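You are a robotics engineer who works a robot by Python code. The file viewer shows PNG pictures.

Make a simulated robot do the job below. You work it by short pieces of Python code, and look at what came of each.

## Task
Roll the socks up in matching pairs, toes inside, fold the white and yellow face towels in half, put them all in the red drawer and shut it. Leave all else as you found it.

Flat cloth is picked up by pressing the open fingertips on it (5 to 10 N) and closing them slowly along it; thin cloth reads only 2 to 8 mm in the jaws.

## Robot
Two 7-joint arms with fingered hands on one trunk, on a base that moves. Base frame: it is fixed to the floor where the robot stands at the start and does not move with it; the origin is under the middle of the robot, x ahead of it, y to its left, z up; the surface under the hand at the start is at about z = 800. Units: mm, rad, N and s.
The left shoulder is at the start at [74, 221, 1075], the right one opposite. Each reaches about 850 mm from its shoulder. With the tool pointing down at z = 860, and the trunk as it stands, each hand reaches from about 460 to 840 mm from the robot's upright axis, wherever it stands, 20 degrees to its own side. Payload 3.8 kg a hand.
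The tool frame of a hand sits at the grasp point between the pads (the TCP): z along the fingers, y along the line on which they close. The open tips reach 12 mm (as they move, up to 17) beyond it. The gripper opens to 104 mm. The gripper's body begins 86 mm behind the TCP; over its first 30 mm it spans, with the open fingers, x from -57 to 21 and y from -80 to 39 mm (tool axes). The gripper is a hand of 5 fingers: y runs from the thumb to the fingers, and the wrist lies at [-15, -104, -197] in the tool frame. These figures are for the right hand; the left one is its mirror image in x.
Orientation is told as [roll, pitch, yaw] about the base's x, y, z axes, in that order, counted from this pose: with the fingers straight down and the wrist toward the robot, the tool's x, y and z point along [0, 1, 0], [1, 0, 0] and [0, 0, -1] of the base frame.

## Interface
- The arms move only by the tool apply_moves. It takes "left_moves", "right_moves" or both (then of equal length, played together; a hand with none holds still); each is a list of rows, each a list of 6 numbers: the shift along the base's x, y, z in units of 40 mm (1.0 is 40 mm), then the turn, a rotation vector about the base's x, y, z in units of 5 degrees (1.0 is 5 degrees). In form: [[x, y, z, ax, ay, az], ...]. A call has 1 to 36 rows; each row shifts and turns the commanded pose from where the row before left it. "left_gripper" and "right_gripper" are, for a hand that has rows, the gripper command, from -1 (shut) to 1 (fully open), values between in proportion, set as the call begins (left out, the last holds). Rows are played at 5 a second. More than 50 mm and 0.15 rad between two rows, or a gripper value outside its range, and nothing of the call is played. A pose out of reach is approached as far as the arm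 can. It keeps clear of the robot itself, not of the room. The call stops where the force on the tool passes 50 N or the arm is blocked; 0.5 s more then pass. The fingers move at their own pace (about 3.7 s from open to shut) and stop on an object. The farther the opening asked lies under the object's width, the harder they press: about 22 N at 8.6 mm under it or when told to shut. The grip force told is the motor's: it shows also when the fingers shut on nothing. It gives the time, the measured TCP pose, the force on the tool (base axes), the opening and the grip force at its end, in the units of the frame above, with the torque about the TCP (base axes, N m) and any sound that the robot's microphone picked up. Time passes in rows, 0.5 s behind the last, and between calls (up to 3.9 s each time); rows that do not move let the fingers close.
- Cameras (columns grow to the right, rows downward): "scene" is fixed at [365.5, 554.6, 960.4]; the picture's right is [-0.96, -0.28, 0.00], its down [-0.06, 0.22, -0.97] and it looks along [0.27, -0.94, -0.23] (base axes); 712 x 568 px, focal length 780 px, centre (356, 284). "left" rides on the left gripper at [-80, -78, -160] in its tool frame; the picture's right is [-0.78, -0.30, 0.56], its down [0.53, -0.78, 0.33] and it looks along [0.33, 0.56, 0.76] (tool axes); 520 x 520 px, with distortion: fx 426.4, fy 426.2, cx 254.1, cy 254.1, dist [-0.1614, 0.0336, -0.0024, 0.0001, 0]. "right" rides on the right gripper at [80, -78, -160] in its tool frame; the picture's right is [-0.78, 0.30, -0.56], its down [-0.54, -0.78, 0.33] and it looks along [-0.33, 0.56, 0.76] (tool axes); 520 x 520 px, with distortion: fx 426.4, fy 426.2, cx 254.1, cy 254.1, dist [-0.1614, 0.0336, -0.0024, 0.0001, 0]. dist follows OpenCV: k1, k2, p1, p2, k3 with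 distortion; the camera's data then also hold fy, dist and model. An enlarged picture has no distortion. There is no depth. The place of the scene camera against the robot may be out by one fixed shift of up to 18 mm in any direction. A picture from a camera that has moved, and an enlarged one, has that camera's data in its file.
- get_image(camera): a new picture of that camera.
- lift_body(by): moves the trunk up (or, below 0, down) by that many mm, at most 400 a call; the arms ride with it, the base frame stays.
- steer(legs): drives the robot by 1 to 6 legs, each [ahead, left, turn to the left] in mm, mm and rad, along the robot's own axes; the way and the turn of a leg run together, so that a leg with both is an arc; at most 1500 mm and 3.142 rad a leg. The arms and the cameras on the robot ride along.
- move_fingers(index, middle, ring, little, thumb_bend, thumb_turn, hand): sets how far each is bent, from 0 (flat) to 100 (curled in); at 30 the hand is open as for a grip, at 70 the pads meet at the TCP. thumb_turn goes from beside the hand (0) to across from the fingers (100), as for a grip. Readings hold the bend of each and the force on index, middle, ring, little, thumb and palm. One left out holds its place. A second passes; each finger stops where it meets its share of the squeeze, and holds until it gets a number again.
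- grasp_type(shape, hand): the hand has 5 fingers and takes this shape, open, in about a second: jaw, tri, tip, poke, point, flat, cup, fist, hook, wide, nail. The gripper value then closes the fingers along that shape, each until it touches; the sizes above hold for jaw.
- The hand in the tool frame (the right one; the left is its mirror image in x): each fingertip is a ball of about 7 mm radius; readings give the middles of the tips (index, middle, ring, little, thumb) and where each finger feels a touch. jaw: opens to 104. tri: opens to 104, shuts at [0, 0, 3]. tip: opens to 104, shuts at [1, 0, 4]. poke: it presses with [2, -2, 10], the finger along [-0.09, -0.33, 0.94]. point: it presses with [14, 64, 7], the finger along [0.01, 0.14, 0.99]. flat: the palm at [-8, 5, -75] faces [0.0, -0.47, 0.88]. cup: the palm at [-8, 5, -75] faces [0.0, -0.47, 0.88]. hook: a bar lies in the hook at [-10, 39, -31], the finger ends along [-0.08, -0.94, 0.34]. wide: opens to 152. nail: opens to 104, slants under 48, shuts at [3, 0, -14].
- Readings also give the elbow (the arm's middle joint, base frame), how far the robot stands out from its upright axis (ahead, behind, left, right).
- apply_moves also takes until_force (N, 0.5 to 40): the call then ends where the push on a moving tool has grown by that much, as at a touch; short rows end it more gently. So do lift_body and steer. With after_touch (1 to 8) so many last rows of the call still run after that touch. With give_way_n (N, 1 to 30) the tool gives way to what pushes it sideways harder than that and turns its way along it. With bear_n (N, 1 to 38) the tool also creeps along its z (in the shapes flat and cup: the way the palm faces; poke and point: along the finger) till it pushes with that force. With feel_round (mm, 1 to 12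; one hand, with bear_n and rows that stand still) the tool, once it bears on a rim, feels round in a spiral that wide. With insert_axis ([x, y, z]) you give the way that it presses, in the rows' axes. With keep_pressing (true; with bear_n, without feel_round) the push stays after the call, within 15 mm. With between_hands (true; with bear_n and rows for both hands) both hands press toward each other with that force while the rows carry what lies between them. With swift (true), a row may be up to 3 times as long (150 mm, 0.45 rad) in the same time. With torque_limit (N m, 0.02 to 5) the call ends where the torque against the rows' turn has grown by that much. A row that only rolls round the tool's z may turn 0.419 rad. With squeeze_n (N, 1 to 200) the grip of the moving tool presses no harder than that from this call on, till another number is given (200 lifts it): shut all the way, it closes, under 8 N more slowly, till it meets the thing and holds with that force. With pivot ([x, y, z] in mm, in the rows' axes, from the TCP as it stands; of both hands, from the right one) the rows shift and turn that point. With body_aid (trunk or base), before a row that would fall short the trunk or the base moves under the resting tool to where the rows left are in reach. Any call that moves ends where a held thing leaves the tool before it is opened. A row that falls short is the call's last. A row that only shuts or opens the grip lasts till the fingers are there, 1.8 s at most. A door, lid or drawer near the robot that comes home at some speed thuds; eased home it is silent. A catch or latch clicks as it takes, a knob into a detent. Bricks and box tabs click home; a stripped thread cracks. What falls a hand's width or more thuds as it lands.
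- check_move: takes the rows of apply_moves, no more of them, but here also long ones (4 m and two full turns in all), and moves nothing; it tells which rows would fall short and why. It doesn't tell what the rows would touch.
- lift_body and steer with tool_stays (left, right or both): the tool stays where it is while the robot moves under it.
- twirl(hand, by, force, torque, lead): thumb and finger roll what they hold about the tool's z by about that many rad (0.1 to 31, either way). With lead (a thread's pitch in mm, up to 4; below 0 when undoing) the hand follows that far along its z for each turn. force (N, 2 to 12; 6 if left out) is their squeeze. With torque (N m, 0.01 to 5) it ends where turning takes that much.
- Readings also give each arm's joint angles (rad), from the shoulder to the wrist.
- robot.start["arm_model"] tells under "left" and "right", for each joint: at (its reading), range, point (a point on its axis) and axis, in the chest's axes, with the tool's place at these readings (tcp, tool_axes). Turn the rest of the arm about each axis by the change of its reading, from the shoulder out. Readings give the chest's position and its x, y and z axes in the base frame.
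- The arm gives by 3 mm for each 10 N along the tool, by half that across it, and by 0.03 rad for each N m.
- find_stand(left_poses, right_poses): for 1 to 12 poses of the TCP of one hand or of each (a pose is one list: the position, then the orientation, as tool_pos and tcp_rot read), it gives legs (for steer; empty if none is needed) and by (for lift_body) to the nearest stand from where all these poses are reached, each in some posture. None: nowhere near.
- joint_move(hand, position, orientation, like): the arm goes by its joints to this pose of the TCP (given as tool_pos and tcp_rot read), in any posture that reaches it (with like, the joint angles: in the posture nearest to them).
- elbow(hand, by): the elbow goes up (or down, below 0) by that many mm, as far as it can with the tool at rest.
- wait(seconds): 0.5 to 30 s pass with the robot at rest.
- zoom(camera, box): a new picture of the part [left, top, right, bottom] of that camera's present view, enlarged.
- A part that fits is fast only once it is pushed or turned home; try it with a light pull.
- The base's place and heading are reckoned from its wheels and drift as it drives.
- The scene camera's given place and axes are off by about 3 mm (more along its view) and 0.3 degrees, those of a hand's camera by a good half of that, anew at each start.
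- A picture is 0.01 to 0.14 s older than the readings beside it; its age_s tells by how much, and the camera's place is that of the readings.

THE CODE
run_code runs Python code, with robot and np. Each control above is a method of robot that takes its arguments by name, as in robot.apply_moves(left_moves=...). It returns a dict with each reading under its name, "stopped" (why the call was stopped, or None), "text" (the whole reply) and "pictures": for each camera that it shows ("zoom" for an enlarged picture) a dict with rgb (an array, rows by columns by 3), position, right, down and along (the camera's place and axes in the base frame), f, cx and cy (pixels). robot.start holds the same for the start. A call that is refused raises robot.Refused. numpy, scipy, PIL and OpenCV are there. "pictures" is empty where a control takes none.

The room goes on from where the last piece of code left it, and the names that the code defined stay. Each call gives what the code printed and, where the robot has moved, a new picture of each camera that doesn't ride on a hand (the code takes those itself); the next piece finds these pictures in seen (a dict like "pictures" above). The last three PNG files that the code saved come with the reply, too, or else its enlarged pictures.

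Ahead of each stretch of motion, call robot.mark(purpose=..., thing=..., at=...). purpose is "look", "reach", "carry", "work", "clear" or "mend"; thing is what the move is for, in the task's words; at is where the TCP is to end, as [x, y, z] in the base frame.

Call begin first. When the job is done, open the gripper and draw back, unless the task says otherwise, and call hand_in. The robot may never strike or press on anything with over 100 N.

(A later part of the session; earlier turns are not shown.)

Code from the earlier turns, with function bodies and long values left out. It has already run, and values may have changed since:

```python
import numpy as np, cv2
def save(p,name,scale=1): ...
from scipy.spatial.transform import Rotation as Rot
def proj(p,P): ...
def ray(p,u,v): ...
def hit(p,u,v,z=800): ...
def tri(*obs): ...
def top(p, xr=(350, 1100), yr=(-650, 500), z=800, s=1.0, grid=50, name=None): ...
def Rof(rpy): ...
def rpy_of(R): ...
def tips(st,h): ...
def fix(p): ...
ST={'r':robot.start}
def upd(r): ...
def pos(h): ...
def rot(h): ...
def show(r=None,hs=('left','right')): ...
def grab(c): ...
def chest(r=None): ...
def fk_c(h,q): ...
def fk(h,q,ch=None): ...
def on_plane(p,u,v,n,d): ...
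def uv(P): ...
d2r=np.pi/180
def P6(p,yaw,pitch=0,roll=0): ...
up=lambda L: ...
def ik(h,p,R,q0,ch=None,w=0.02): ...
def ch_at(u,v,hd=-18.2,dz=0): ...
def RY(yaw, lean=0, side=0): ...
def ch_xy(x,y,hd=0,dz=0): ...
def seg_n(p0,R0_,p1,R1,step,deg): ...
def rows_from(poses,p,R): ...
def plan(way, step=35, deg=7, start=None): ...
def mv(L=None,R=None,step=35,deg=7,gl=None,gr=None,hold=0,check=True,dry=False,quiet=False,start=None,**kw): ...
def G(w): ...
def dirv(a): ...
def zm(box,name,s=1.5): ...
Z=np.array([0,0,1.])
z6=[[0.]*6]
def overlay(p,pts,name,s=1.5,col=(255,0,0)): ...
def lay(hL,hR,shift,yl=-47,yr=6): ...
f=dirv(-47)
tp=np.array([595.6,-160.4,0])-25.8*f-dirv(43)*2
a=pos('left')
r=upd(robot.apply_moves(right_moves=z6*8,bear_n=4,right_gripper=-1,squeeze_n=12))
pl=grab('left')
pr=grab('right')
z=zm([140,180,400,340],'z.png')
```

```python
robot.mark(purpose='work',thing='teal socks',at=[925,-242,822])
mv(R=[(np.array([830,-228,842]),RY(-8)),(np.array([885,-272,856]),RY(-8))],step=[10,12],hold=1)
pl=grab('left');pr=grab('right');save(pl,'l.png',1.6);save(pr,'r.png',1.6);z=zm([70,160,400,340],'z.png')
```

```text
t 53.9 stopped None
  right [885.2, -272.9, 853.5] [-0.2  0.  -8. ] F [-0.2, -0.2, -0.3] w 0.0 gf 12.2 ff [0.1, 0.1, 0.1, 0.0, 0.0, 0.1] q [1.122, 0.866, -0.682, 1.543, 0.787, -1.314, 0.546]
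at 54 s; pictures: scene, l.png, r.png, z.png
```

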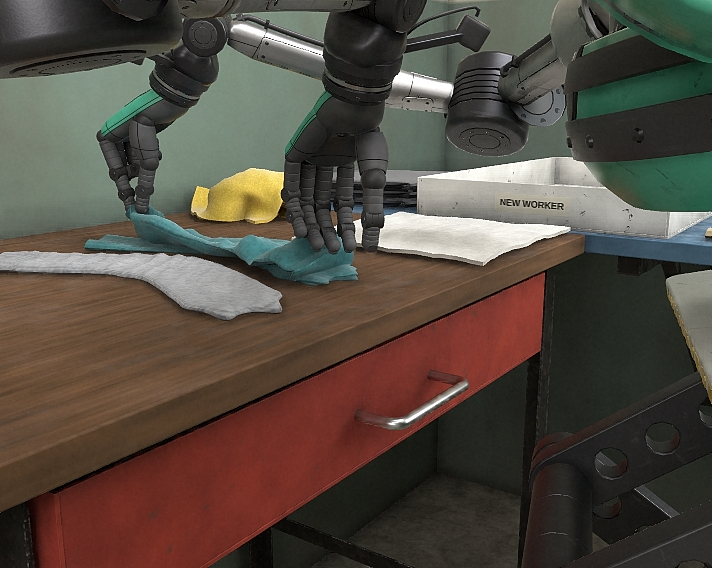

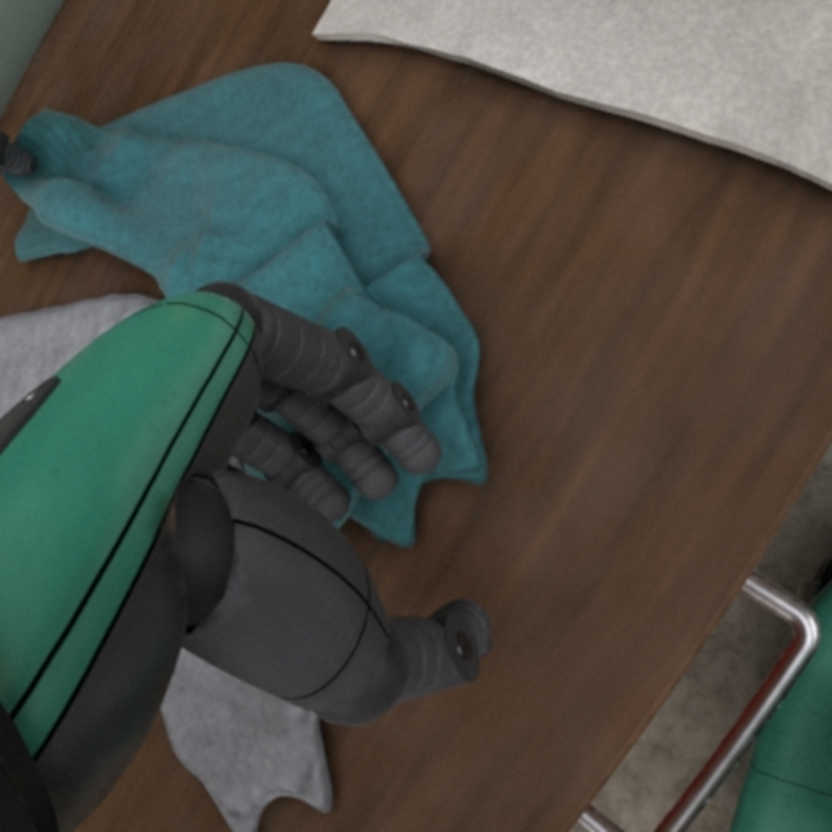

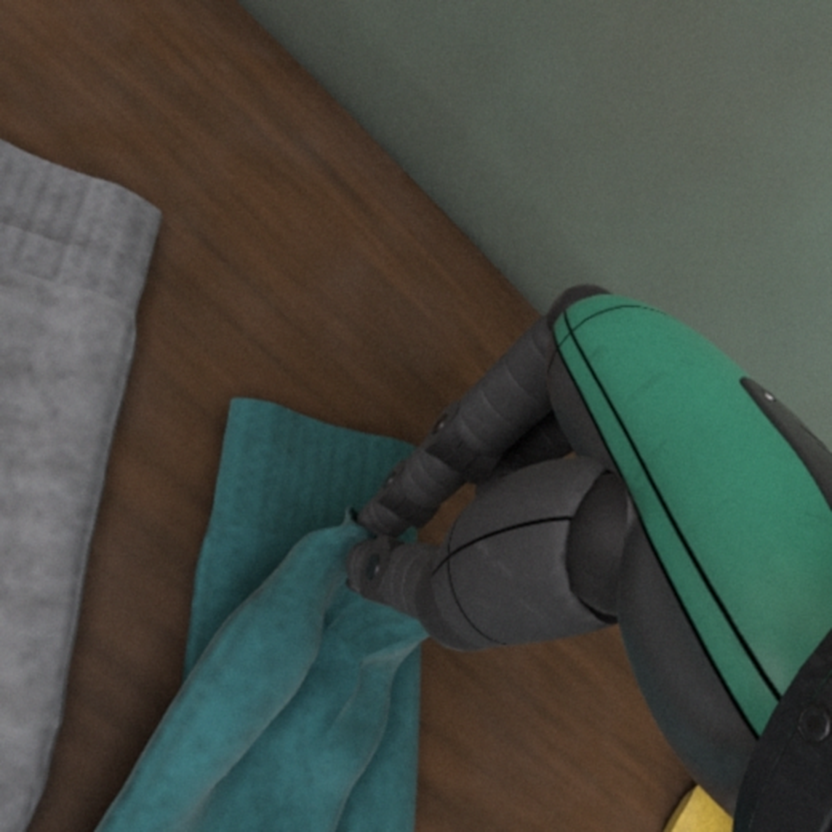

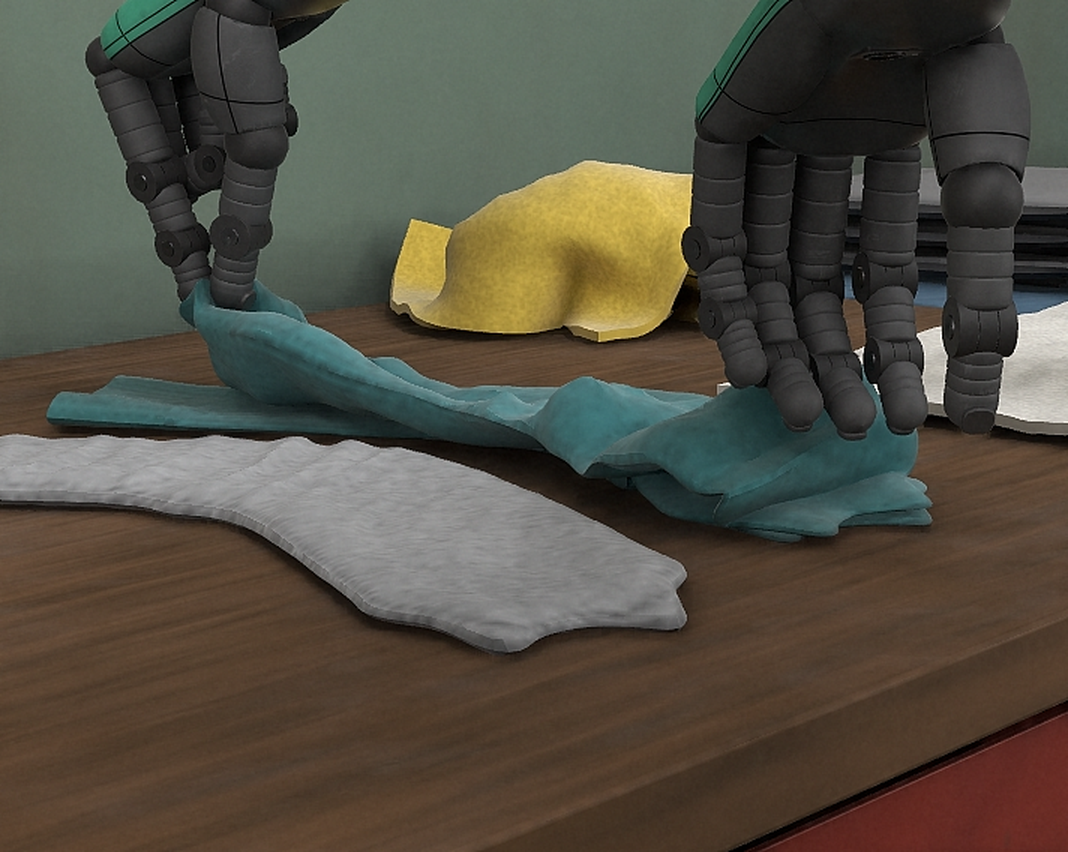

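```python
a=pos('left')*[1,1,0]
mv(L=[(a-f*2+Z*832,RY(-47,10)),(a+Z*824,None)],step=[7,5],quiet=True)
r=upd(robot.apply_moves(left_moves=z6*5,bear_n=2.5));show(r,['left'])
d=list(-f*4/40)+[0,0,0]
r=upd(robot.apply_moves(left_moves=[d]*5+z6,bear_n=2.5));show(r,['left'])
pl=grab('left');save(pl,'l0.png',1.6)
mv(R=[(np.array([893,-305,862]),RY(-8))],step=[10],hold=1)
pl=grab('left');pr=grab('right');save(pl,'l.png',1.6);save(pr,'r.png',1.6);z=zm([70,160,400,340],'z.png')
```

```text
t 56.5 stopped None
  left [573.7, -139.2, 818.2] [ -0.3  10.2 -46.9] F [-0.4, 0.1, 0.3] w 40.2 gf 0.0 ff [0.0, 0.0, 0.0, 0.1, 0.0, 0.0] q [1.593, -0.002, -1.562, 1.827, 0.979, -1.377, 1.033]
t 58.4 stopped None
  left [559.6, -124.1, 817.7] [ -0.4  10.1 -46.9] F [0.2, -0.4, 1.5] w 40.5 gf 0.0 ff [0.0, 0.1, 0.0, 0.0, 0.0, 0.0] q [1.587, 0.042, -1.567, 1.915, 0.963, -1.398, 1.075]
t 59.7 stopped None
  right [893.4, -305.1, 862.3] [-0.2  0.1 -8. ] F [0.1, -0.1, -0.1] w 0.0 gf 11.8 ff [0.1, 0.1, 0.1, 0.0, 0.1, 0.0] q [1.147, 0.88, -0.656, 1.459, 0.829, -1.295, 0.454]
at 61 s; pictures: scene, l.png, r.png, z.png
```

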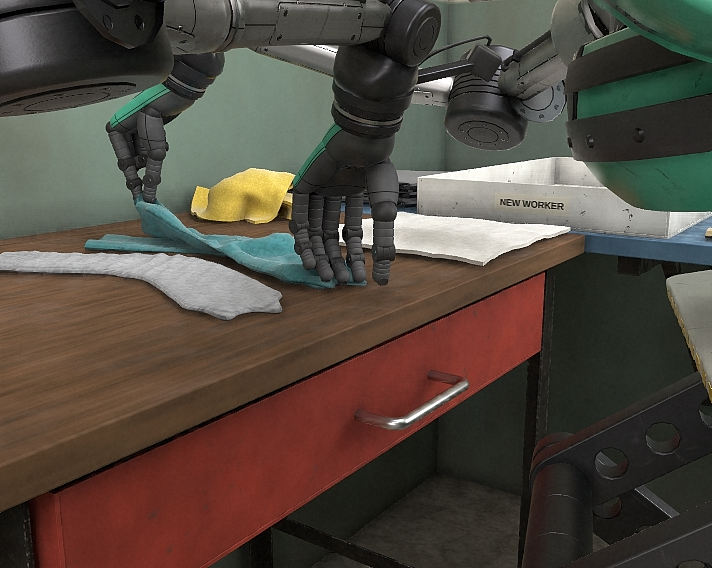

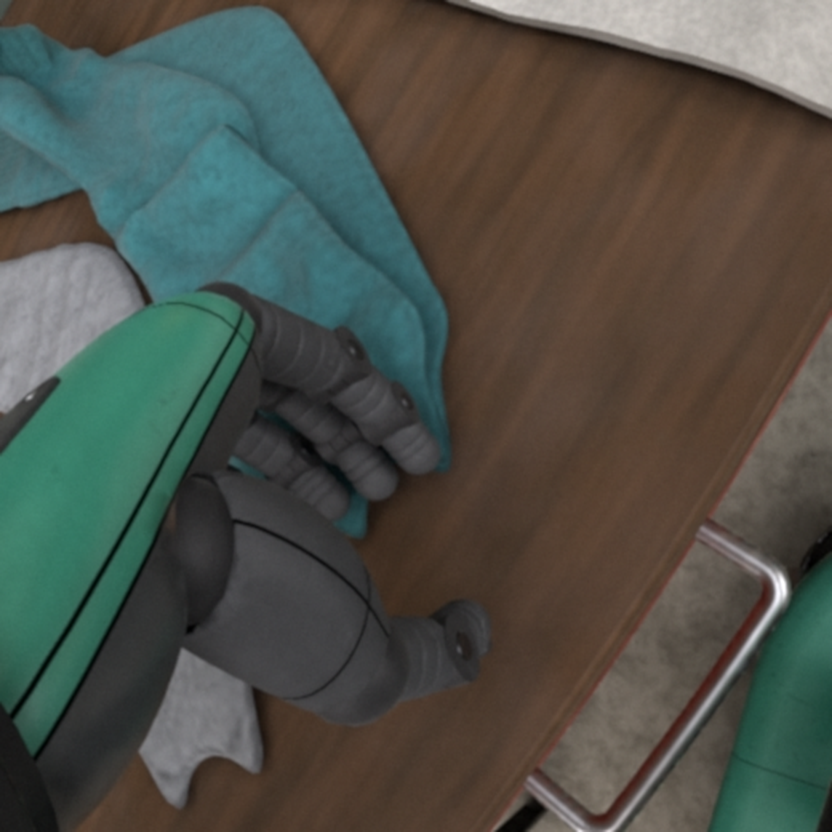

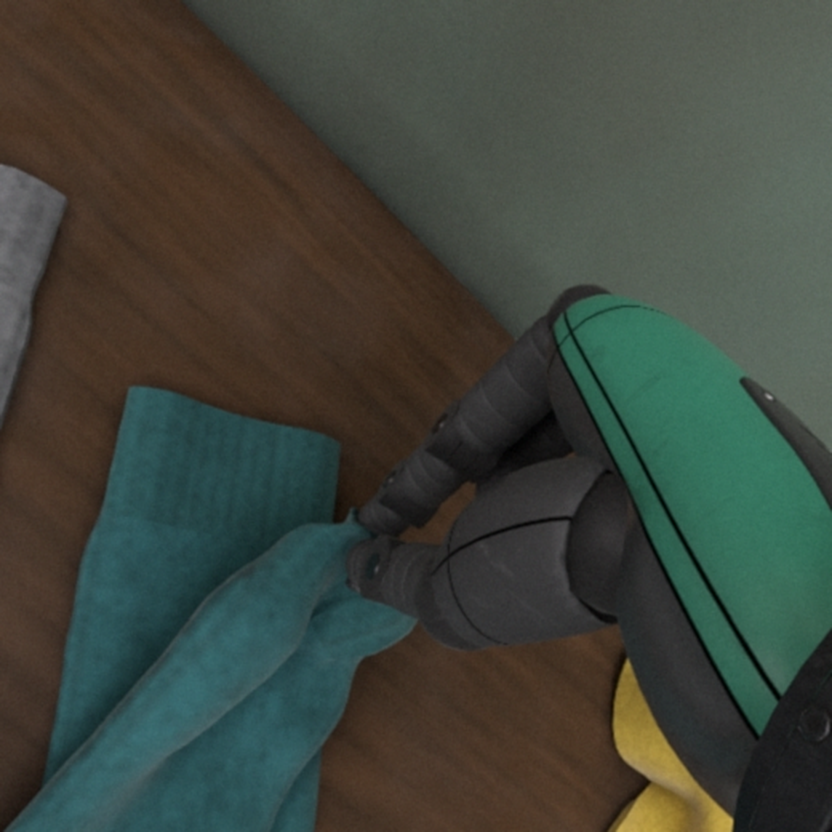

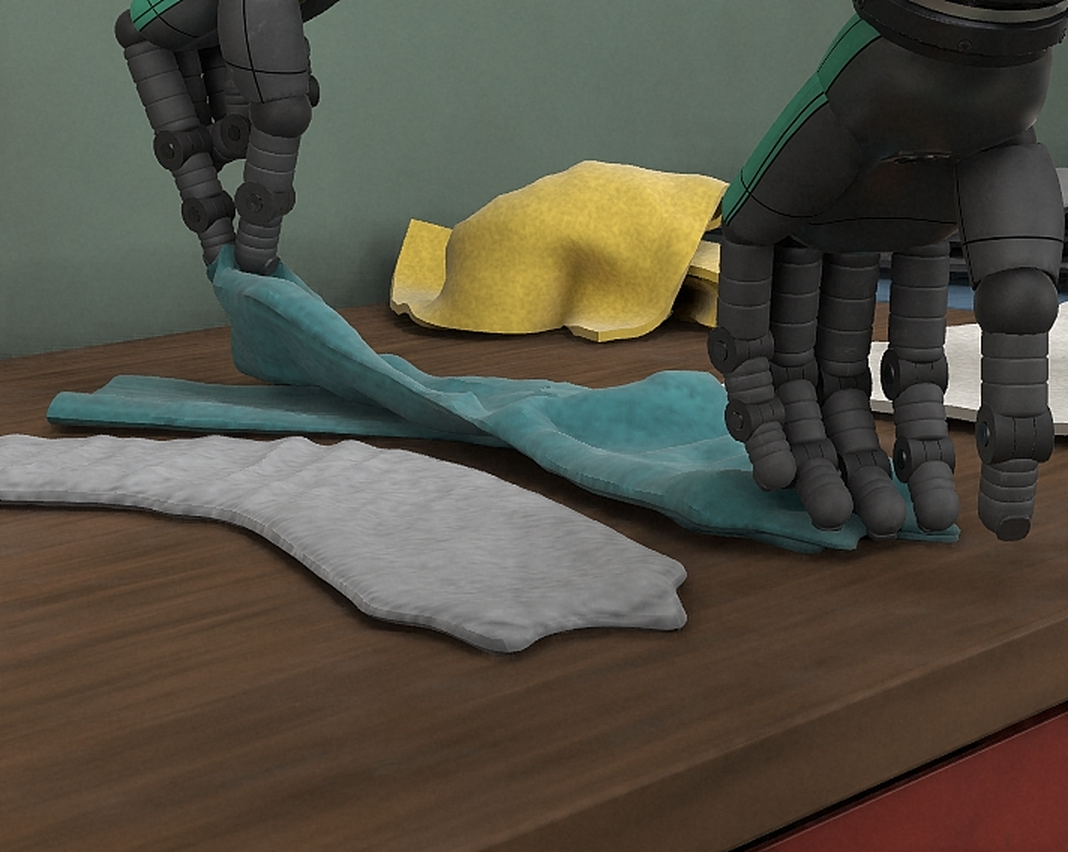

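```python
mv(R=[(np.array([898,-322,852]),RY(-8)),(np.array([916,-292,836]),RY(-3)),(np.array([925,-236,823]),RY(6))],step=[10,10,11],hold=1)
pl=grab('left');pr=grab('right');save(pl,'l.png',1.6);save(pr,'r.png',1.6);z=zm([70,160,400,340],'z.png')
```

```text
t 65.0 stopped None
  right [924.6, -235.9, 823.5] [0.  0.  5.7] F [0.1, 0.0, 0.2] w 0.0 gf 11.8 ff [0.0, 0.0, 0.0, 0.0, 0.0, 0.0] q [1.189, 0.721, -0.74, 1.312, 0.873, -1.173, 0.248]
at 65 s; pictures: scene, l.png, r.png, z.png
```

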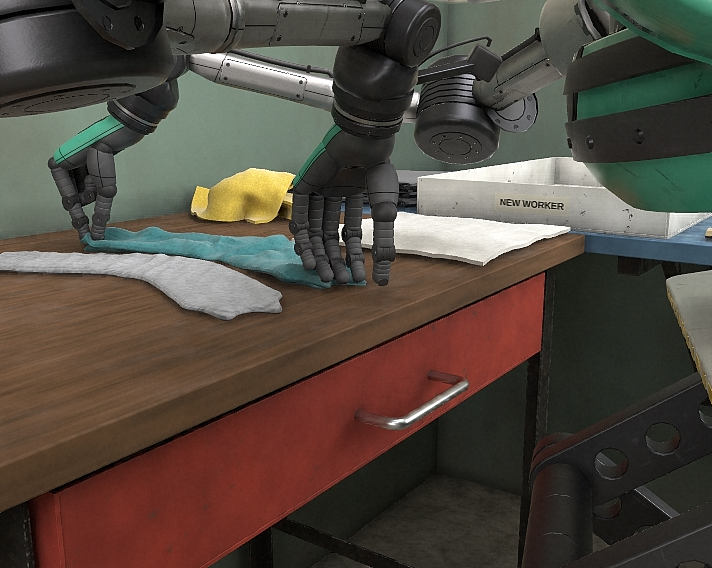

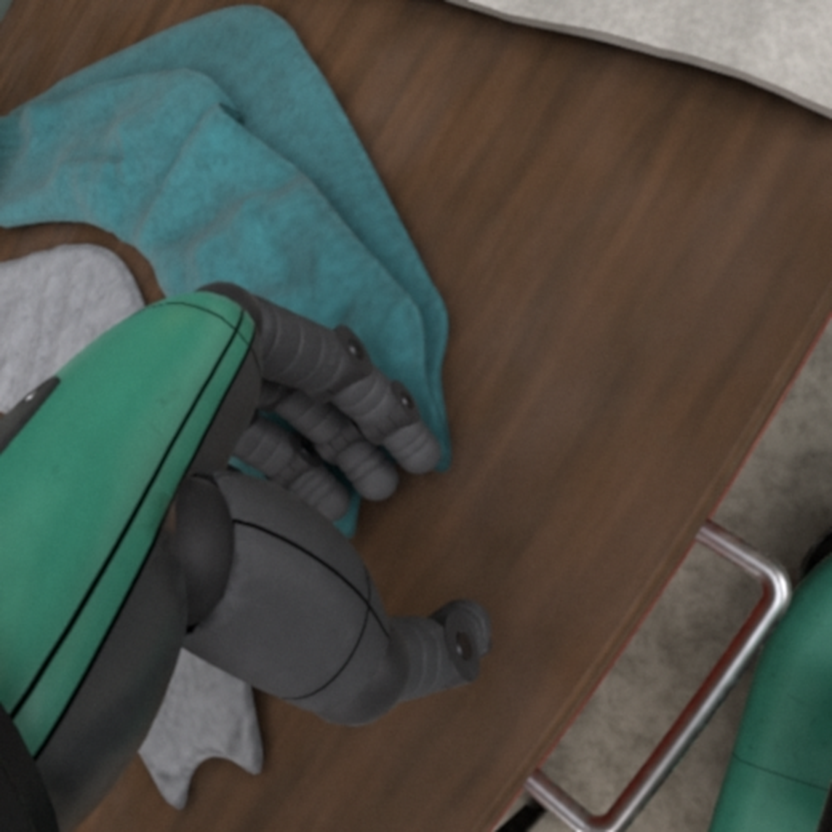

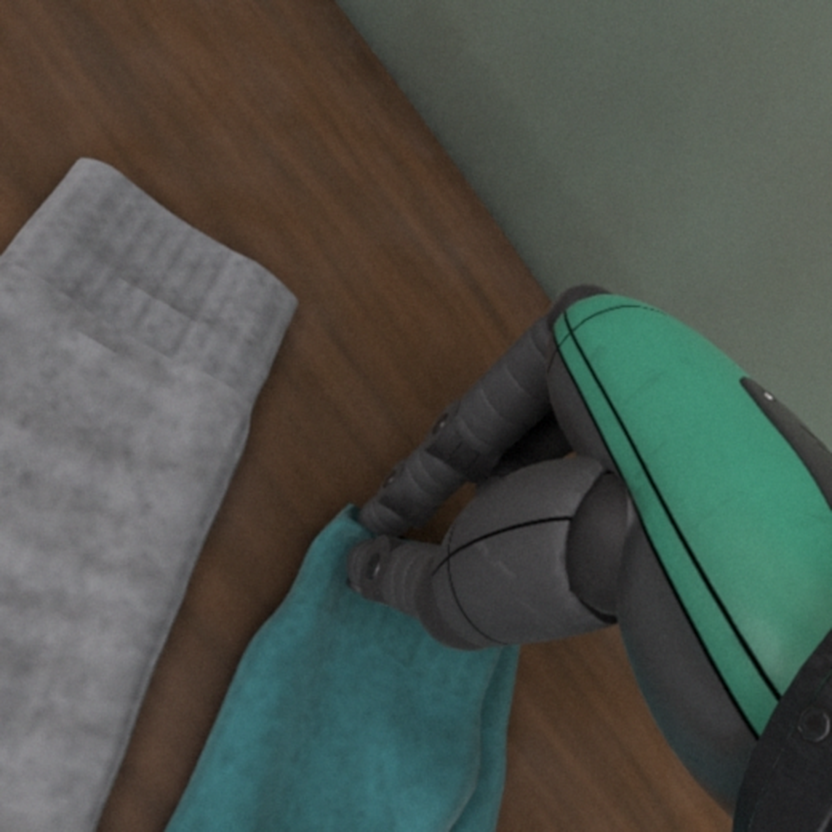

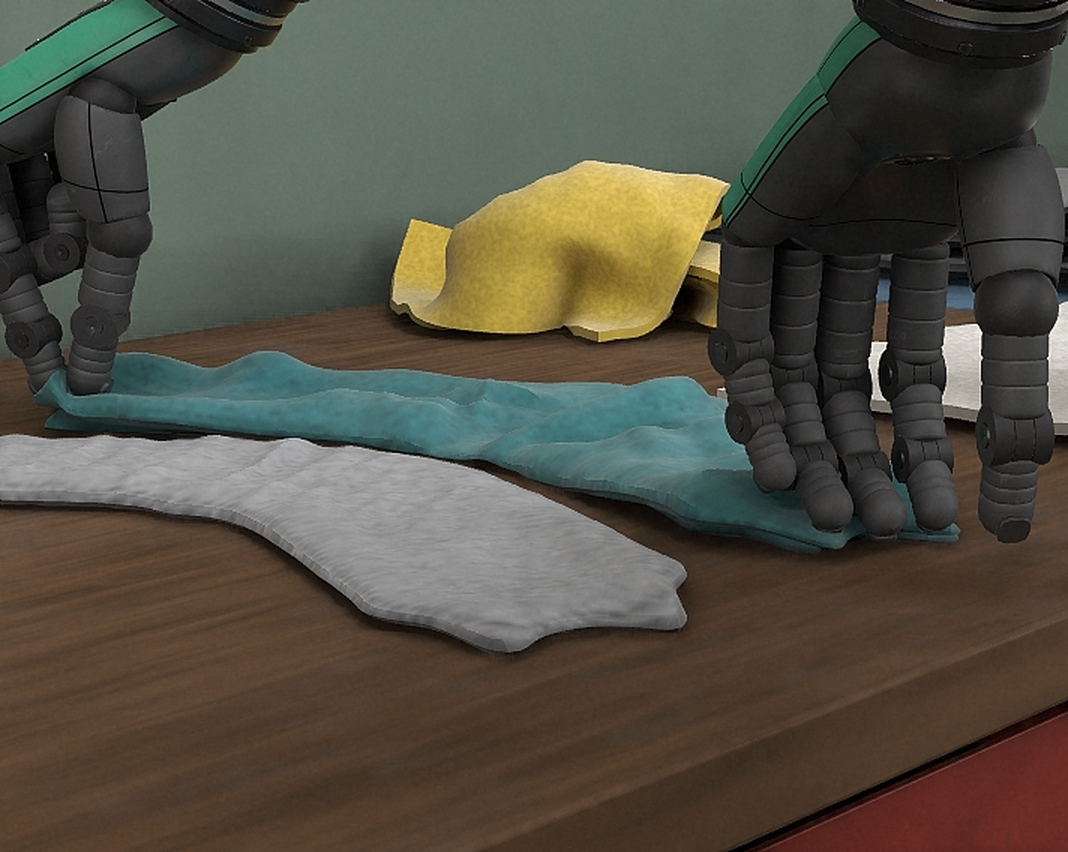

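```python
robot.mark(purpose='clear',thing='teal socks',at=[905,-236,930])
a=pos('left');b=pos('right')
mv(L=[(a+Z*14,RY(-47,10)),(np.array([590,-110,870]),RY(-52,4)),(np.array([630,-70,920]),RY(-62))],R=[(b+Z*5,RY(6)),(b+Z*45,None),(np.array([900,-215,920]),RY(-5))],step=[3,20,30],gr=G(30),gl=G(28))
pl=grab('left');pr=grab('right');save(pl,'l.png',1.6);top(pl,xr=(540,1000),yr=(-400,50),z=808,s=2,name='a.png');z=zm([70,160,400,340],'z.png')
```

```text
t 68.3 stopped None
  left [630.0, -70.6, 919.5] [  0.1  -0.3 -61.9] F [0.1, -0.2, -0.1] w 29.7 gf 0.1 ff [0.0, 0.1, 0.0, 0.0, 0.0, 0.0] q [1.672, 0.358, -1.344, 2.023, 1.189, -1.236, 0.59]
  right [899.6, -214.5, 920.1] [ 0.1  0.  -4.8] F [0.2, 0.0, 0.0] w 30.0 gf 0.1 ff [0.0, 0.1, 0.0, 0.0, 0.1, 0.0] q [1.304, 0.73, -0.716, 1.508, 0.785, -1.468, 0.538]
at 68 s; pictures: scene, l.png, a.png, z.png
```

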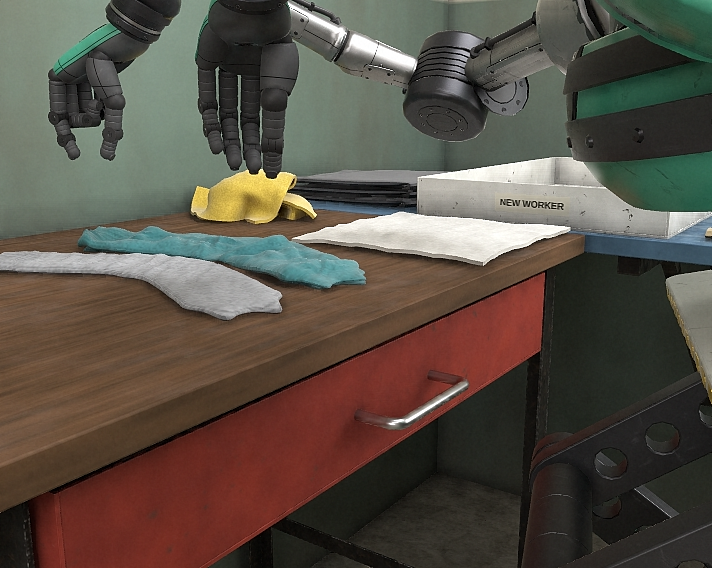

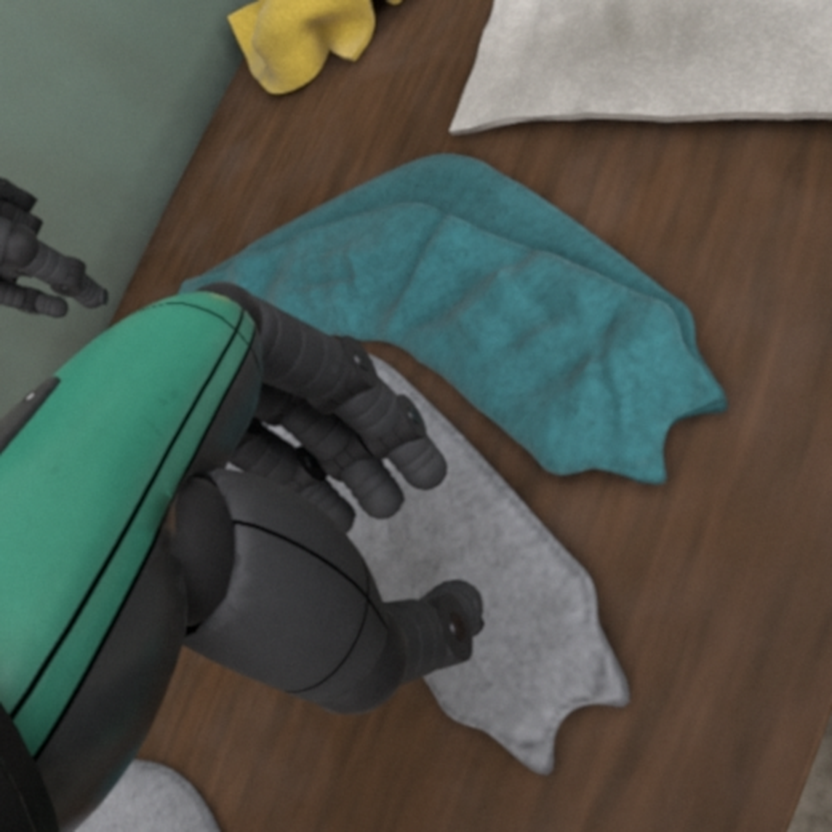

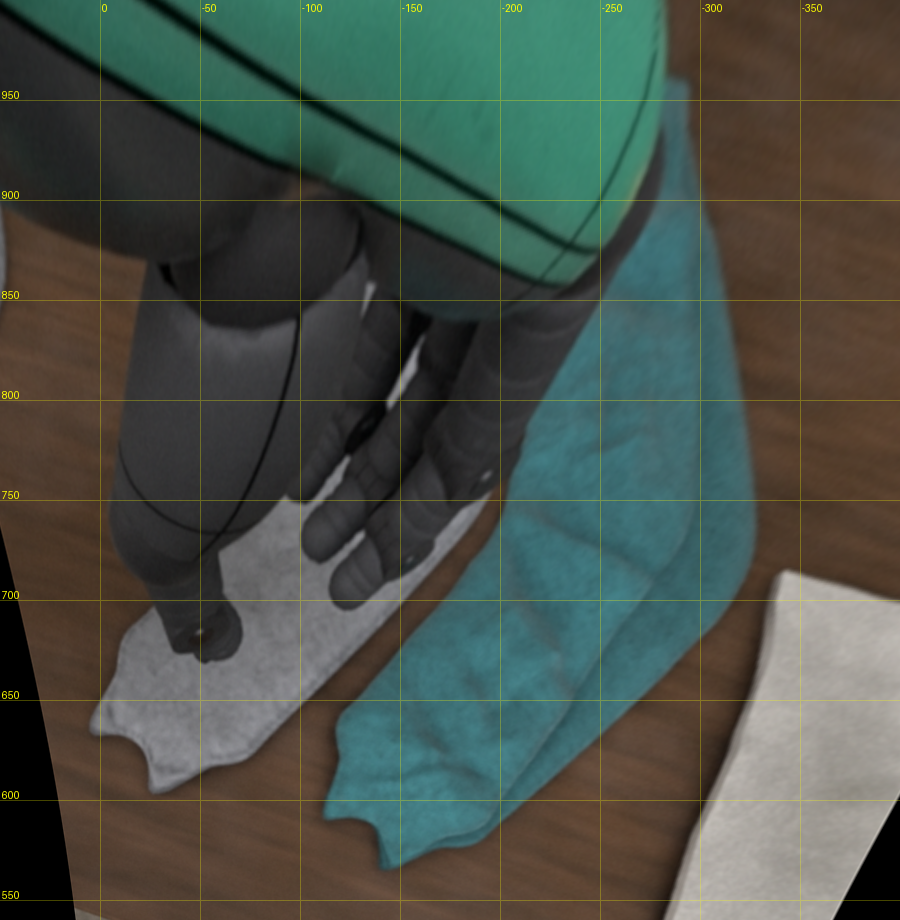

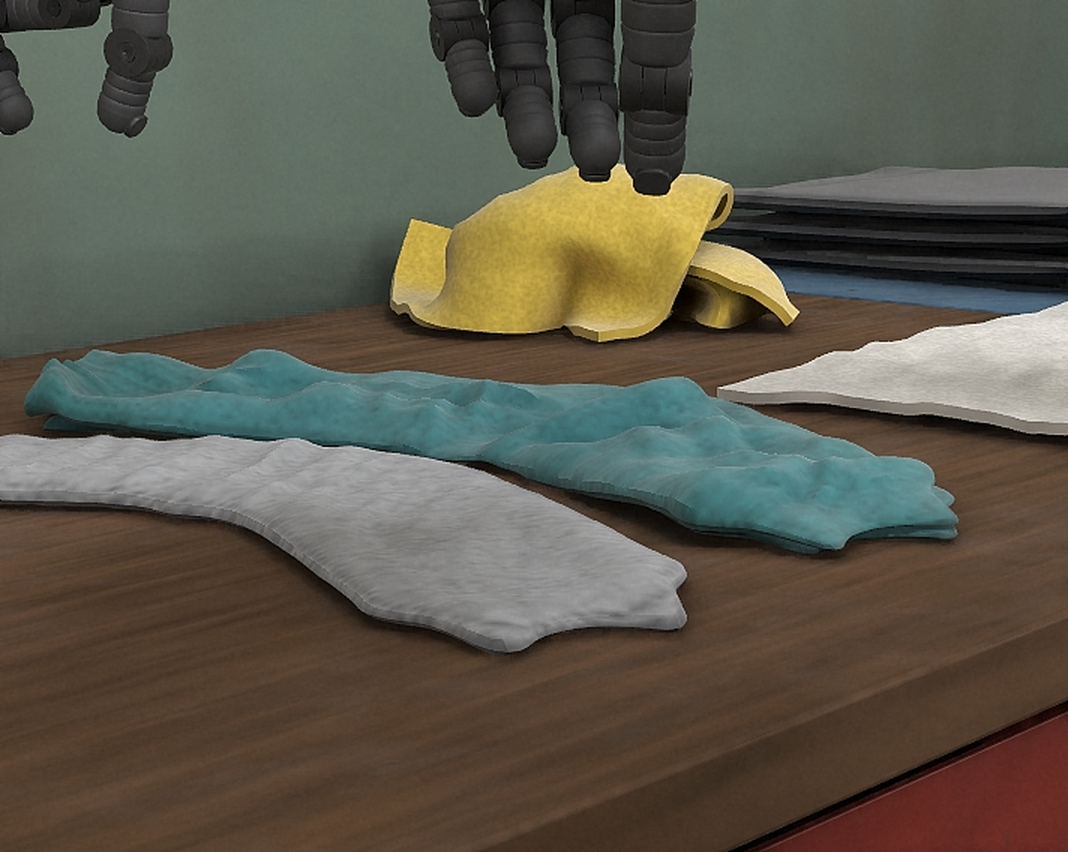

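```python
pl_teal=pl
def relcheck(h,stand,poses):
    # ask the robot about poses as seen from another stand (x,y,heading deg)
    x,y,hd=stand;bx,by,bh=ST['r']['robot x, y, heading']
    Rz=Rot.from_euler('z',bh-hd*d2r).as_matrix()
    ps=[(Rz@(np.array(p,float)-[x,y,0])+[bx,by,0],Rz@R) for p,R in poses]
    t=robot.check_move(**{h+'_moves':rows_from(ps,pos(h),rot(h))})['text'].split('\n')[0]
    return t[:170]
print(relcheck('right',(255,135,15),[((1050,126,900),RY(6)),((1050,126,812),RY(6)),((1030,126,950),RY(6))]))
print(relcheck('left',(255,135,15),[((722,230,900),RY(-47)),((722,230,812),RY(-47)),((722,230,950),RY(-47))]))
def rollposes(p,yaw,a=50):
    p=np.array([p[0],p[1],0.]);d=dirv(yaw)
    return [(p+Z*870,RY(yaw,-30)),(p+Z*820,RY(yaw,-30)),(p+d*a*0.6+Z*850,RY(yaw,10)),(p+d*a*1.3+Z*830,RY(yaw,50))]
for stand in [(228,54,0),(180,0,-18),(170,-40,-18),(150,-60,-18),(170,-20,-30),(150,-100,-18),(130,-150,-18)]:
    print(stand,uv([stand[0],stand[1],0]))
    for p,yaw in [((630,-20),-46),((730,-120),-35),((800,-155),-5),((880,-145),5),((590,-140),-42),((700,-240),-30),((830,-275),5)]:
        print('   ',p,relcheck('left',stand,rollposes(p,yaw)))
```

```text
; it 
    (700, -240) left hand would fall short: row 3, 4 (row 3: joint 2 at its end (1 is at the shoulder); short by 10.0 mm and 0.175 rad; no clear posture reaches the last pose from here; 
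    (830, -275) left hand would fall short: row 1, 2, 3, 4 (row 1: joint 2 at its end (1 is at the shoulder); short by 66.0 mm and 0.279 rad; no clear posture reaches the last pose from 
(180, 0, -18) [171.   56.2   0. ]
    (630, -20) left hand would fall short: row 1, 2, 3 (row 1: joint 4 at its end (1 is at the shoulder); short by 105.0 mm and 0.332 rad; another posture of the arm reaches the last po
    (730, -120) left hand would fall short: row 4 (row 4: the arm is stretched; short by 9.0 mm and 0.14 rad; the last pose is in reach with the trunk moved by -100.0 mm; with body_aid t
    (800, -155) left hand would fall short: row 4 (row 4: the arm is stretched; short by 22.0 mm and 0.384 rad; no clear posture reaches the last pose from here; it does with the base 10
    (880, -145) left hand would fall short: row 4 (row 4: the arm is stretched; short by 37.0 mm and 0.628 rad; no clear posture reaches the last pose from here; it does with the base 20
    (590, -140) every row is in reach
    (700, -240) left hand would fall short: row 4 (row 4: the arm is stretched; short by 20.0 mm and 0.349 rad; no clear posture reaches the last pose from here; it does with the base 71
    (830, -275) left hand would fall short: row 3, 4 (row 3: joint 2 at its end (1 is at the shoulder); short by 11.0 mm and 0.175 rad; no clear posture reaches the last pose from here; 
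(170, -40, -18) [174.   15.1   0. ]
    (630, -20) left hand would fall short: row 1, 2, 3 (row 1: joint 4 at its end (1 is at the shoulder); short by 138.0 mm and 0.367 rad; another posture of the arm reaches the last po
    (730, -120) left hand would fall short: row 4 (row 4: the arm is stretched; short by 6.0 mm and 0.105 rad; the last pose is in reach with the trunk moved by -100.0 mm; with body_aid 
    (800, -155) left hand would fall short: row 4 (row 4: the arm is stretched; short by 19.0 mm and 0.332 rad; no clear posture reaches the last pose from here; it does with the base 10
    (880, -145) left hand would fall short: row 4 (row 4: the arm is stretched; short by 35.0 mm and 0.593 rad; no clear posture reaches the last pose from here; it does with the base 20
    (590, -140) left hand would fall short: row 1, 2 (row 1: joint 4 at its end (1 is at the shoulder); short by 46.0 mm and 0.227 rad; another posture of the arm reaches the last pose; 
    (700, -240) left hand would fall short: row 4 (row 4: the arm is stretched; short by 15.0 mm and 0.262 rad; no clear posture reaches the last pose from here; it does with the base 10
    (830, -275) left hand would fall short: row 4 (row 4: the arm is stretched; short by 41.0 mm and 0.75 rad; no clear posture reaches the last pose from here; it does with the base 200
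(150, -60, -18) [161.2 -10.1   0. ]
    (630, -20) left hand would fall short: row 1, 2, 3 (row 1: joint 4 at its end (1 is at the shoulder); short by 144.0 mm and 0.349 rad; another posture of the arm reaches the last po
    (730, -120) left hand would fall short: row 4 (row 4: the arm is stretched; short by 7.0 mm and 0.122 rad; the last pose is in reach with the trunk moved by -100.0 mm; with body_aid 
    (800, -155) left hand would fall short: row 4 (row 4: the arm is stretched; short by 22.0 mm and 0.384 rad; no clear posture reaches the last pose from here; it does with the base 10
    (880, -145) left hand would fall short: row 4 (row 4: the arm is stretched; short by 37.0 mm and 0.628 rad; no clear posture reaches the last pose from here; it does with the base 20
    (590, -140) left hand would fall short: row 1, 2 (row 1: joint 4 at its end (1 is at the shoulder); short by 54.0 mm and 0.227 rad; another posture of the arm reaches the last pose; 
    (700, -240) left hand would fall short: row 4 (row 4: the arm is stretched; short by 16.0 mm and 0.279 rad; no clear posture reaches the last pose from here; it does with the base 10
    (830, -275) left hand would fall short: row 3, 4 (row 3: the arm is stretched; short by 4.0 mm and 0.052 rad; no clear posture reaches the last pose from here; it does with the base 
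(170, -20, -30) [167.7  34.1   0. ]
    (630, -20) left hand would fall short: row 1, 2, 3 (row 1: joint 4 at its end (1 is at the shoulder); short by 219.0 mm and 0.576 rad; another posture of the arm reaches the last po
    (730, -120) every row is in reach
    (800, -155) left hand would fall short: row 4 (row 4: the arm is stretched; short by 12.0 mm and 0.175 rad; the last pose is in reach with the trunk moved by -150.0 mm; with body_aid
    (880, -145) left hand would fall short: row 4 (row 4: the arm is stretched; short by 25.0 mm and 0.419 rad; no clear posture reaches the last pose from here; it does with the base 10
    (590, -140) left hand would fall short: row 1, 2, 3 (row 1: joint 4 at its end (1 is at the shoulder); short by 110.0 mm and 0.471 rad; another posture of the arm reaches the last po
    (700, -240) left hand would fall short: row 4 (row 4: the arm is stretched; short by 8.0 mm and 0.122 rad; the last pose is in reach with the trunk moved by -100.0 mm; with body_aid 
    (830, -275) left hand would fall short: row 4 (row 4: the arm is stretched; short by 32.0 mm and 0.541 rad; no clear posture reaches the last pose from here; it does with the base 20
(150, -100, -18) [173.7 -48.1   0. ]
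    (630, -20) left hand would fall short: row 1, 2, 3 (row 1: joint 4 at its end (1 is at the shoulder); short by 185.0 mm and 0.401 rad; another posture of the arm reaches the last po
    (730, -120) left hand would fall short: row 4 (row 4: the arm is stretched; short by 3.0 mm and 0.052 rad; the last pose is in reach with the trunk moved by -50.0 mm; with body_aid t
    (800, -155) left hand would fall short: row 4 (row 4: the arm is stretched; short by 18.0 mm and 0.297 rad; no clear posture reaches the last pose from here; it does with the base 10
    (880, -145) left hand would fall short: row 4 (row 4: the arm is stretched; short by 33.0 mm and 0.559 rad; no clear posture reaches the last pose from here; it does with the base 20
    (590, -140) left hand would fall short: row 1, 2, 3 (row 1: joint 4 at its end (1 is at the shoulder); short by 94.0 mm and 0.349 rad; another posture of the arm reaches the last pos
    (700, -240) left hand would fall short: row 4 (row 4: the arm is stretched; short by 11.0 mm and 0.175 rad; the last pose is in reach with the trunk moved by -150.0 mm; with body_aid
    (830, -275) left hand would fall short: row 4 (row 4: the arm is stretched; short by 37.0 mm and 0.628 rad; no clear posture reaches the last pose from here; it does with the base 20
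(130, -150, -18) [ 170.3 -101.9    0. ]
    (630, -20) left hand would fall short: row 1, 2, 3 (row 1: joint 4 at its end (1 is at the shoulder); short by 223.0 mm and 0.436 rad; another posture of the arm reaches the last po
    (730, -120) every row is in reach
    (800, -155) left hand would fall short: row 4 (row 4: the arm is stretched; short by 19.0 mm and 0.314 rad; no clear posture reaches the last pose from here; it does with the base 10
    (880, -145) left hand would fall short: row 4 (row 4: the arm is stretched; short by 34.0 mm and 0.576 rad; no clear posture reaches the last pose from here; it does with the base 20
    (590, -140) left hand would fall short: row 1, 2, 3 (row 1: joint 4 at its end (1 is at the shoulder); short by 132.0 mm and 0.401 rad; another posture of the arm reaches the last po
    (700, -240) left hand would fall short: row 4 (row 4: the arm is stretched; short by 8.0 mm and 0.14 rad; the last pose is in reach with the trunk moved by -100.0 mm; with body_aid t
    (830, -275) left hand would fall short: row 4 (row 4: the arm is stretched; short by 34.0 mm and 0.593 rad; no clear posture reaches the last pose from here; it does with the base 20
at 68 s; pictures: scene
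```

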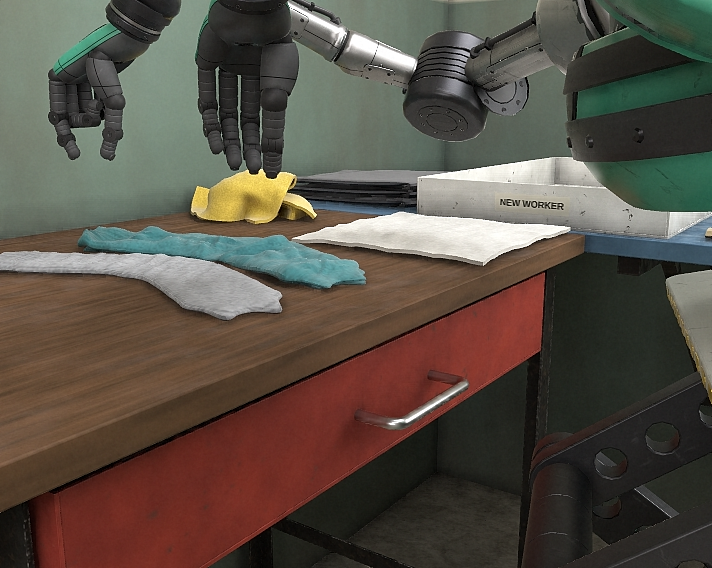

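```python
print(relcheck('right',(255,135,15),[((1050,126,900),RY(6)),((1050,126,812),RY(6)),((1030,126,950),RY(6))]))
print(relcheck('left',(255,135,15),[((722,230,900),RY(-47)),((722,230,812),RY(-47)),((722,230,950),RY(-47))]))
def rp2(p,yaw,a=50):
    p=np.array([p[0],p[1],0.]);d=dirv(yaw);y=yaw+180
    return [(p+Z*820,RY(y,55)),(p+d*a*0.3+Z*840,RY(y,25)),(p+d*a*0.6+Z*850,RY(y,0)),(p+d*a*1.3+Z*830,RY(y,-40))]
for stand in [(228,54,0),(200,-30,0),(170,-100,0),(200,-30,20),(170,-100,20),(150,-170,20),(150,-170,40)]:
    ch=ch_xy(*stand);print(stand,uv([stand[0],stand[1],0]))
    for p,yaw in [((630,-20),-46),((730,-120),-46),((730,-120),-25),((590,-140),-42)]:
        q=np.array([1.2,0.8,-0.6,1.5,1.2,-1.4,-1.2]);o=[]
        for P,R in rp2(p,yaw):
            q,e,er=ik('right',P,R,q,ch);o.append('%3.0f'%(e+3*er))
            if len(o)==1:q1=q
        print('  ',p,yaw,o,q1.round(1),q.round(1))
```

```text
every row is in reach
every row is in reach
(228, 54, 0) [199.7 122.5   0. ]
   (630, -20) -46 ['  0', '  0', '  0', '  0'] [ 1.4  0.4 -1.4  2.1  1.  -2.  -0.8] [ 1.1  0.5 -0.8  1.2  2.2 -2.  -1.6]
   (730, -120) -46 ['  0', '  0', '  0', ' 53'] [ 1.2  0.7 -1.1  2.   0.9 -1.9 -1.2] [ 1.7  0.5 -1.9  0.6  2.8 -2.  -2.1]
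   (730, -120) -25 ['  0', '  0', '  0', '102'] [ 1.2  0.8 -1.1  2.1  0.9 -1.8 -1.6] [ 1.8  0.4 -2.2  0.7  2.8 -2.  -2.4]
   (590, -140) -42 ['  6', '  0', '  0', '  0'] [ 1.1  0.9 -1.2  2.5  0.9 -2.  -1. ] [ 1.5  0.9 -1.6  1.2  2.6 -2.  -2. ]
(200, -30, 0) [199.4  34.    0. ]
   (630, -20) -46 ['  0', '  0', '  0', '  0'] [ 1.4  0.1 -1.4  1.8  1.  -2.  -0.8] [ 1.1  0.2 -0.7  0.9  2.  -2.  -1.6]
   (730, -120) -46 ['  0', '  0', '  0', ' 54'] [ 1.3  0.4 -1.2  1.7  0.9 -1.9 -1.2] [ 1.6  0.3 -1.8  0.4  2.8 -2.  -2.1]
   (730, -120) -25 ['  0', '  0', '  0', '112'] [ 1.3  0.5 -1.2  1.9  0.9 -1.8 -1.5] [ 1.7  0.2 -2.   0.5  2.8 -2.  -2.3]
   (590, -140) -42 ['  0', '  0', '  0', '  0'] [ 1.3  0.6 -1.4  2.3  1.  -2.  -0.9] [ 1.2  0.7 -1.1  1.1  2.4 -2.  -1.8]
(170, -100, 0) [192.7 -41.9   0. ]
   (630, -20) -46 ['  0', '  0', '  0', '  0'] [ 1.4 -0.1 -1.4  1.4  0.9 -2.  -0.9] [ 1.3 -0.  -0.7  0.5  1.9 -2.  -1.8]
   (730, -120) -46 ['  0', '  0', '  0', ' 76'] [ 1.4  0.1 -1.3  1.4  0.8 -1.9 -1.2] [ 1.5  0.1 -1.1  0.2  2.3 -2.  -2. ]
   (730, -120) -25 ['  0', '  0', ' 10', '137'] [ 1.4  0.2 -1.3  1.6  0.9 -1.8 -1.5] [ 1.7  0.  -2.   0.3  2.8 -2.  -2.2]
   (590, -140) -42 ['  0', '  0', '  0', '  0'] [ 1.4  0.3 -1.4  2.   1.  -2.  -0.9] [ 1.3  0.4 -1.   0.9  2.3 -2.  -1.7]
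(200, -30, 20) [199.4  34.    0. ]
   (630, -20) -46 ['  0', '  0', '  0', '  0'] [ 1.4  0.6 -1.4  2.1  1.1 -2.  -0.6] [ 0.9  0.9 -0.7  1.4  2.4 -1.7 -1.6]
   (730, -120) -46 ['  0', '  0', '  0', ' 12'] [ 1.1  0.9 -1.   2.1  0.9 -2.  -1. ] [ 1.6  0.9 -1.7  0.7  2.8 -2.  -2.1]
   (730, -120) -25 ['  0', '  0', '  0', ' 65'] [ 1.1  1.  -1.   2.2  0.9 -1.8 -1.4] [ 1.8  0.8 -2.1  0.8  2.8 -2.  -2.3]
   (590, -140) -42 [' 16', '  0', '  0', '  0'] [ 2.6  0.6 -2.5  2.5  1.5 -1.1 -0.4] [ 1.8  1.3 -2.   1.5  2.8 -1.7 -2.1]
(170, -100, 20) [192.7 -41.9   0. ]
   (630, -20) -46 ['  0', '  0', '  0', '  0'] [ 1.4  0.4 -1.4  1.8  1.  -2.  -0.7] [ 0.9  0.6 -0.5  1.2  2.1 -1.8 -1.5]
   (730, -120) -46 ['  0', '  0', '  0', ' 18'] [ 1.3  0.6 -1.1  1.8  0.9 -2.  -1.1] [ 1.6  0.6 -1.7  0.5  2.8 -2.  -2. ]
   (730, -120) -25 ['  0', '  0', '  0', ' 78'] [ 1.2  0.7 -1.1  2.   0.9 -1.9 -1.4] [ 1.7  0.6 -1.9  0.6  2.8 -2.  -2.2]
   (590, -140) -42 ['  0', '  0', '  0', '  0'] [ 1.3  0.8 -1.3  2.3  1.1 -2.  -0.7] [ 0.9  1.  -0.8  1.4  2.5 -1.8 -1.7]
(150, -170, 20) [ 195.6 -114.6    0. ]
   (630, -20) -46 ['  0', '  0', '  0', '  0'] [ 1.4  0.1 -1.3  1.5  0.9 -2.  -0.8] [ 1.   0.3 -0.4  1.   1.9 -1.9 -1.5]
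   (730, -120) -46 ['  0', '  0', '  0', ' 30'] [ 1.4  0.4 -1.1  1.5  0.9 -1.9 -1.1] [ 1.6  0.4 -1.6  0.2  2.8 -2.  -2. ]
   (730, -120) -25 ['  0', '  0', '  0', ' 95'] [ 1.3  0.5 -1.2  1.7  0.9 -1.8 -1.4] [ 1.7  0.4 -1.9  0.4  2.8 -2.  -2.2]
   (590, -140) -42 ['  0', '  0', '  0', '  0'] [ 1.4  0.5 -1.4  2.   1.1 -2.  -0.7] [ 0.9  0.7 -0.6  1.3  2.3 -1.8 -1.6]
(150, -170, 40) [ 195.6 -114.6    0. ]
   (630, -20) -46 ['  0', '  0', '  0', '  0'] [ 1.4  0.6 -1.3  1.9  1.1 -2.  -0.6] [ 0.7  1.  -0.4  1.4  2.4 -1.6 -1.6]
   (730, -120) -46 ['  0', '  0', '  0', '  0'] [ 1.1  0.9 -0.9  1.9  1.  -2.  -0.9] [ 1.1  1.  -0.8  0.7  2.4 -2.  -1.9]
   (730, -120) -25 ['  0', '  0', '  0', ' 53'] [ 1.1  1.  -0.9  2.   1.  -1.8 -1.2] [ 1.6  0.9 -1.8  0.7  2.8 -2.  -2.2]
   (590, -140) -42 ['  0', '  0', '  0', '  0'] [ 1.2  1.  -1.2  2.4  1.1 -2.  -0.5] [ 0.5  1.5 -0.7  1.6  2.8 -1.6 -2. ]
at 68 s; pictures: scene
```

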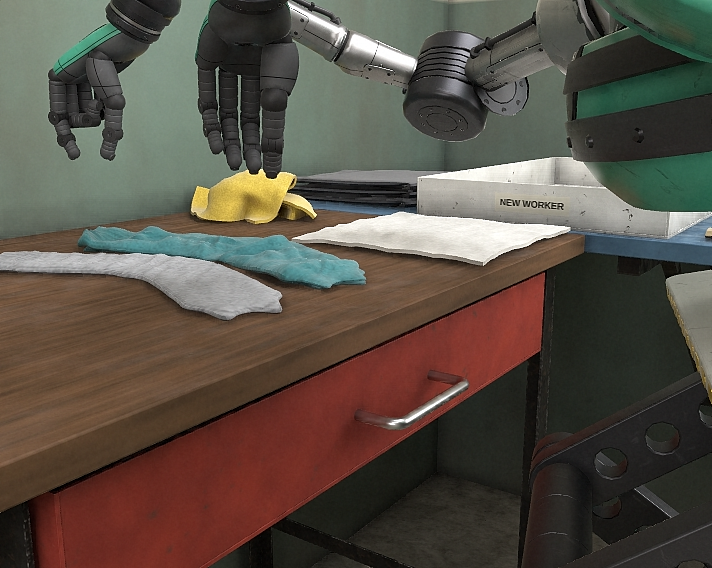

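```python
robot.mark(purpose='reach',thing='left grey sock',at=[1048,132,822])
r=upd(robot.grasp_type(shape='jaw',hand='right'))
r=upd(robot.steer(legs=[[37,77,0.262]]));show(r);print(r['robot x, y, heading'],r['stands out'])
plm=grab('left');prm=grab('right')
gL=np.array([724,226,0.]);gR=np.array([1045,130,0.])
mv(L=[(gL+Z*900,RY(-47)),(gL+Z*860,None)],R=[(gR+Z*900,RY(6)),(gR+Z*860,None)],step=[22,14],gl=G(30),gr=G(30))
pl=grab('left');pr=grab('right')
top(pl,xr=(660,900),yr=(30,330),z=806,s=3,grid=20,name='a.png');top(pr,xr=(900,1140),yr=(0,300),z=806,s=3,grid=20,name='b.png');top(plm,xr=(560,1100),yr=(-300,330),z=806,s=1.5,name='c.png')
```

```text
t 70.9 stopped None
  left [675.6, 115.9, 919.5] [  0.1  -0.4 -47.4] F [0.3, -0.1, -0.3] w 29.7 gf 0.1 ff [0.0, 0.1, 0.0, 0.1, 0.0, 0.0] q [1.672, 0.358, -1.344, 2.023, 1.189, -1.236, 0.59]
  right [973.1, 43.8, 919.7] [0.1 0.  9.7] F [0.1, 0.0, 0.0] w 99.4 gf 0.0 ff [0.0, 0.1, 0.1, 0.1, 0.0, 0.0] q [1.304, 0.73, -0.716, 1.506, 0.785, -1.468, 0.536]
[258.2, 135.9, 0.251] [740.0, 390.0, 360.0, 480.0]
t 73.2 stopped None
  left [724.4, 224.7, 860.1] [  0.2   0.1 -47. ] F [0.0, -0.1, -0.4] w 31.3 gf 0.1 ff [0.0, 0.0, 0.1, 0.0, 0.0, 0.0] q [1.534, 0.641, -1.349, 1.97, 1.244, -1.082, 0.251]
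  right [1045.1, 129.2, 859.9] [ 0.  -0.2  6. ] F [0.3, 0.0, -0.1] w 31.3 gf 0.0 ff [0.0, 0.0, 0.0, 0.0, 0.1, 0.0] q [1.435, 0.349, -0.831, 0.939, 0.595, -1.248, 0.538]
at 73 s; pictures: scene, a.png, b.png, c.png
```

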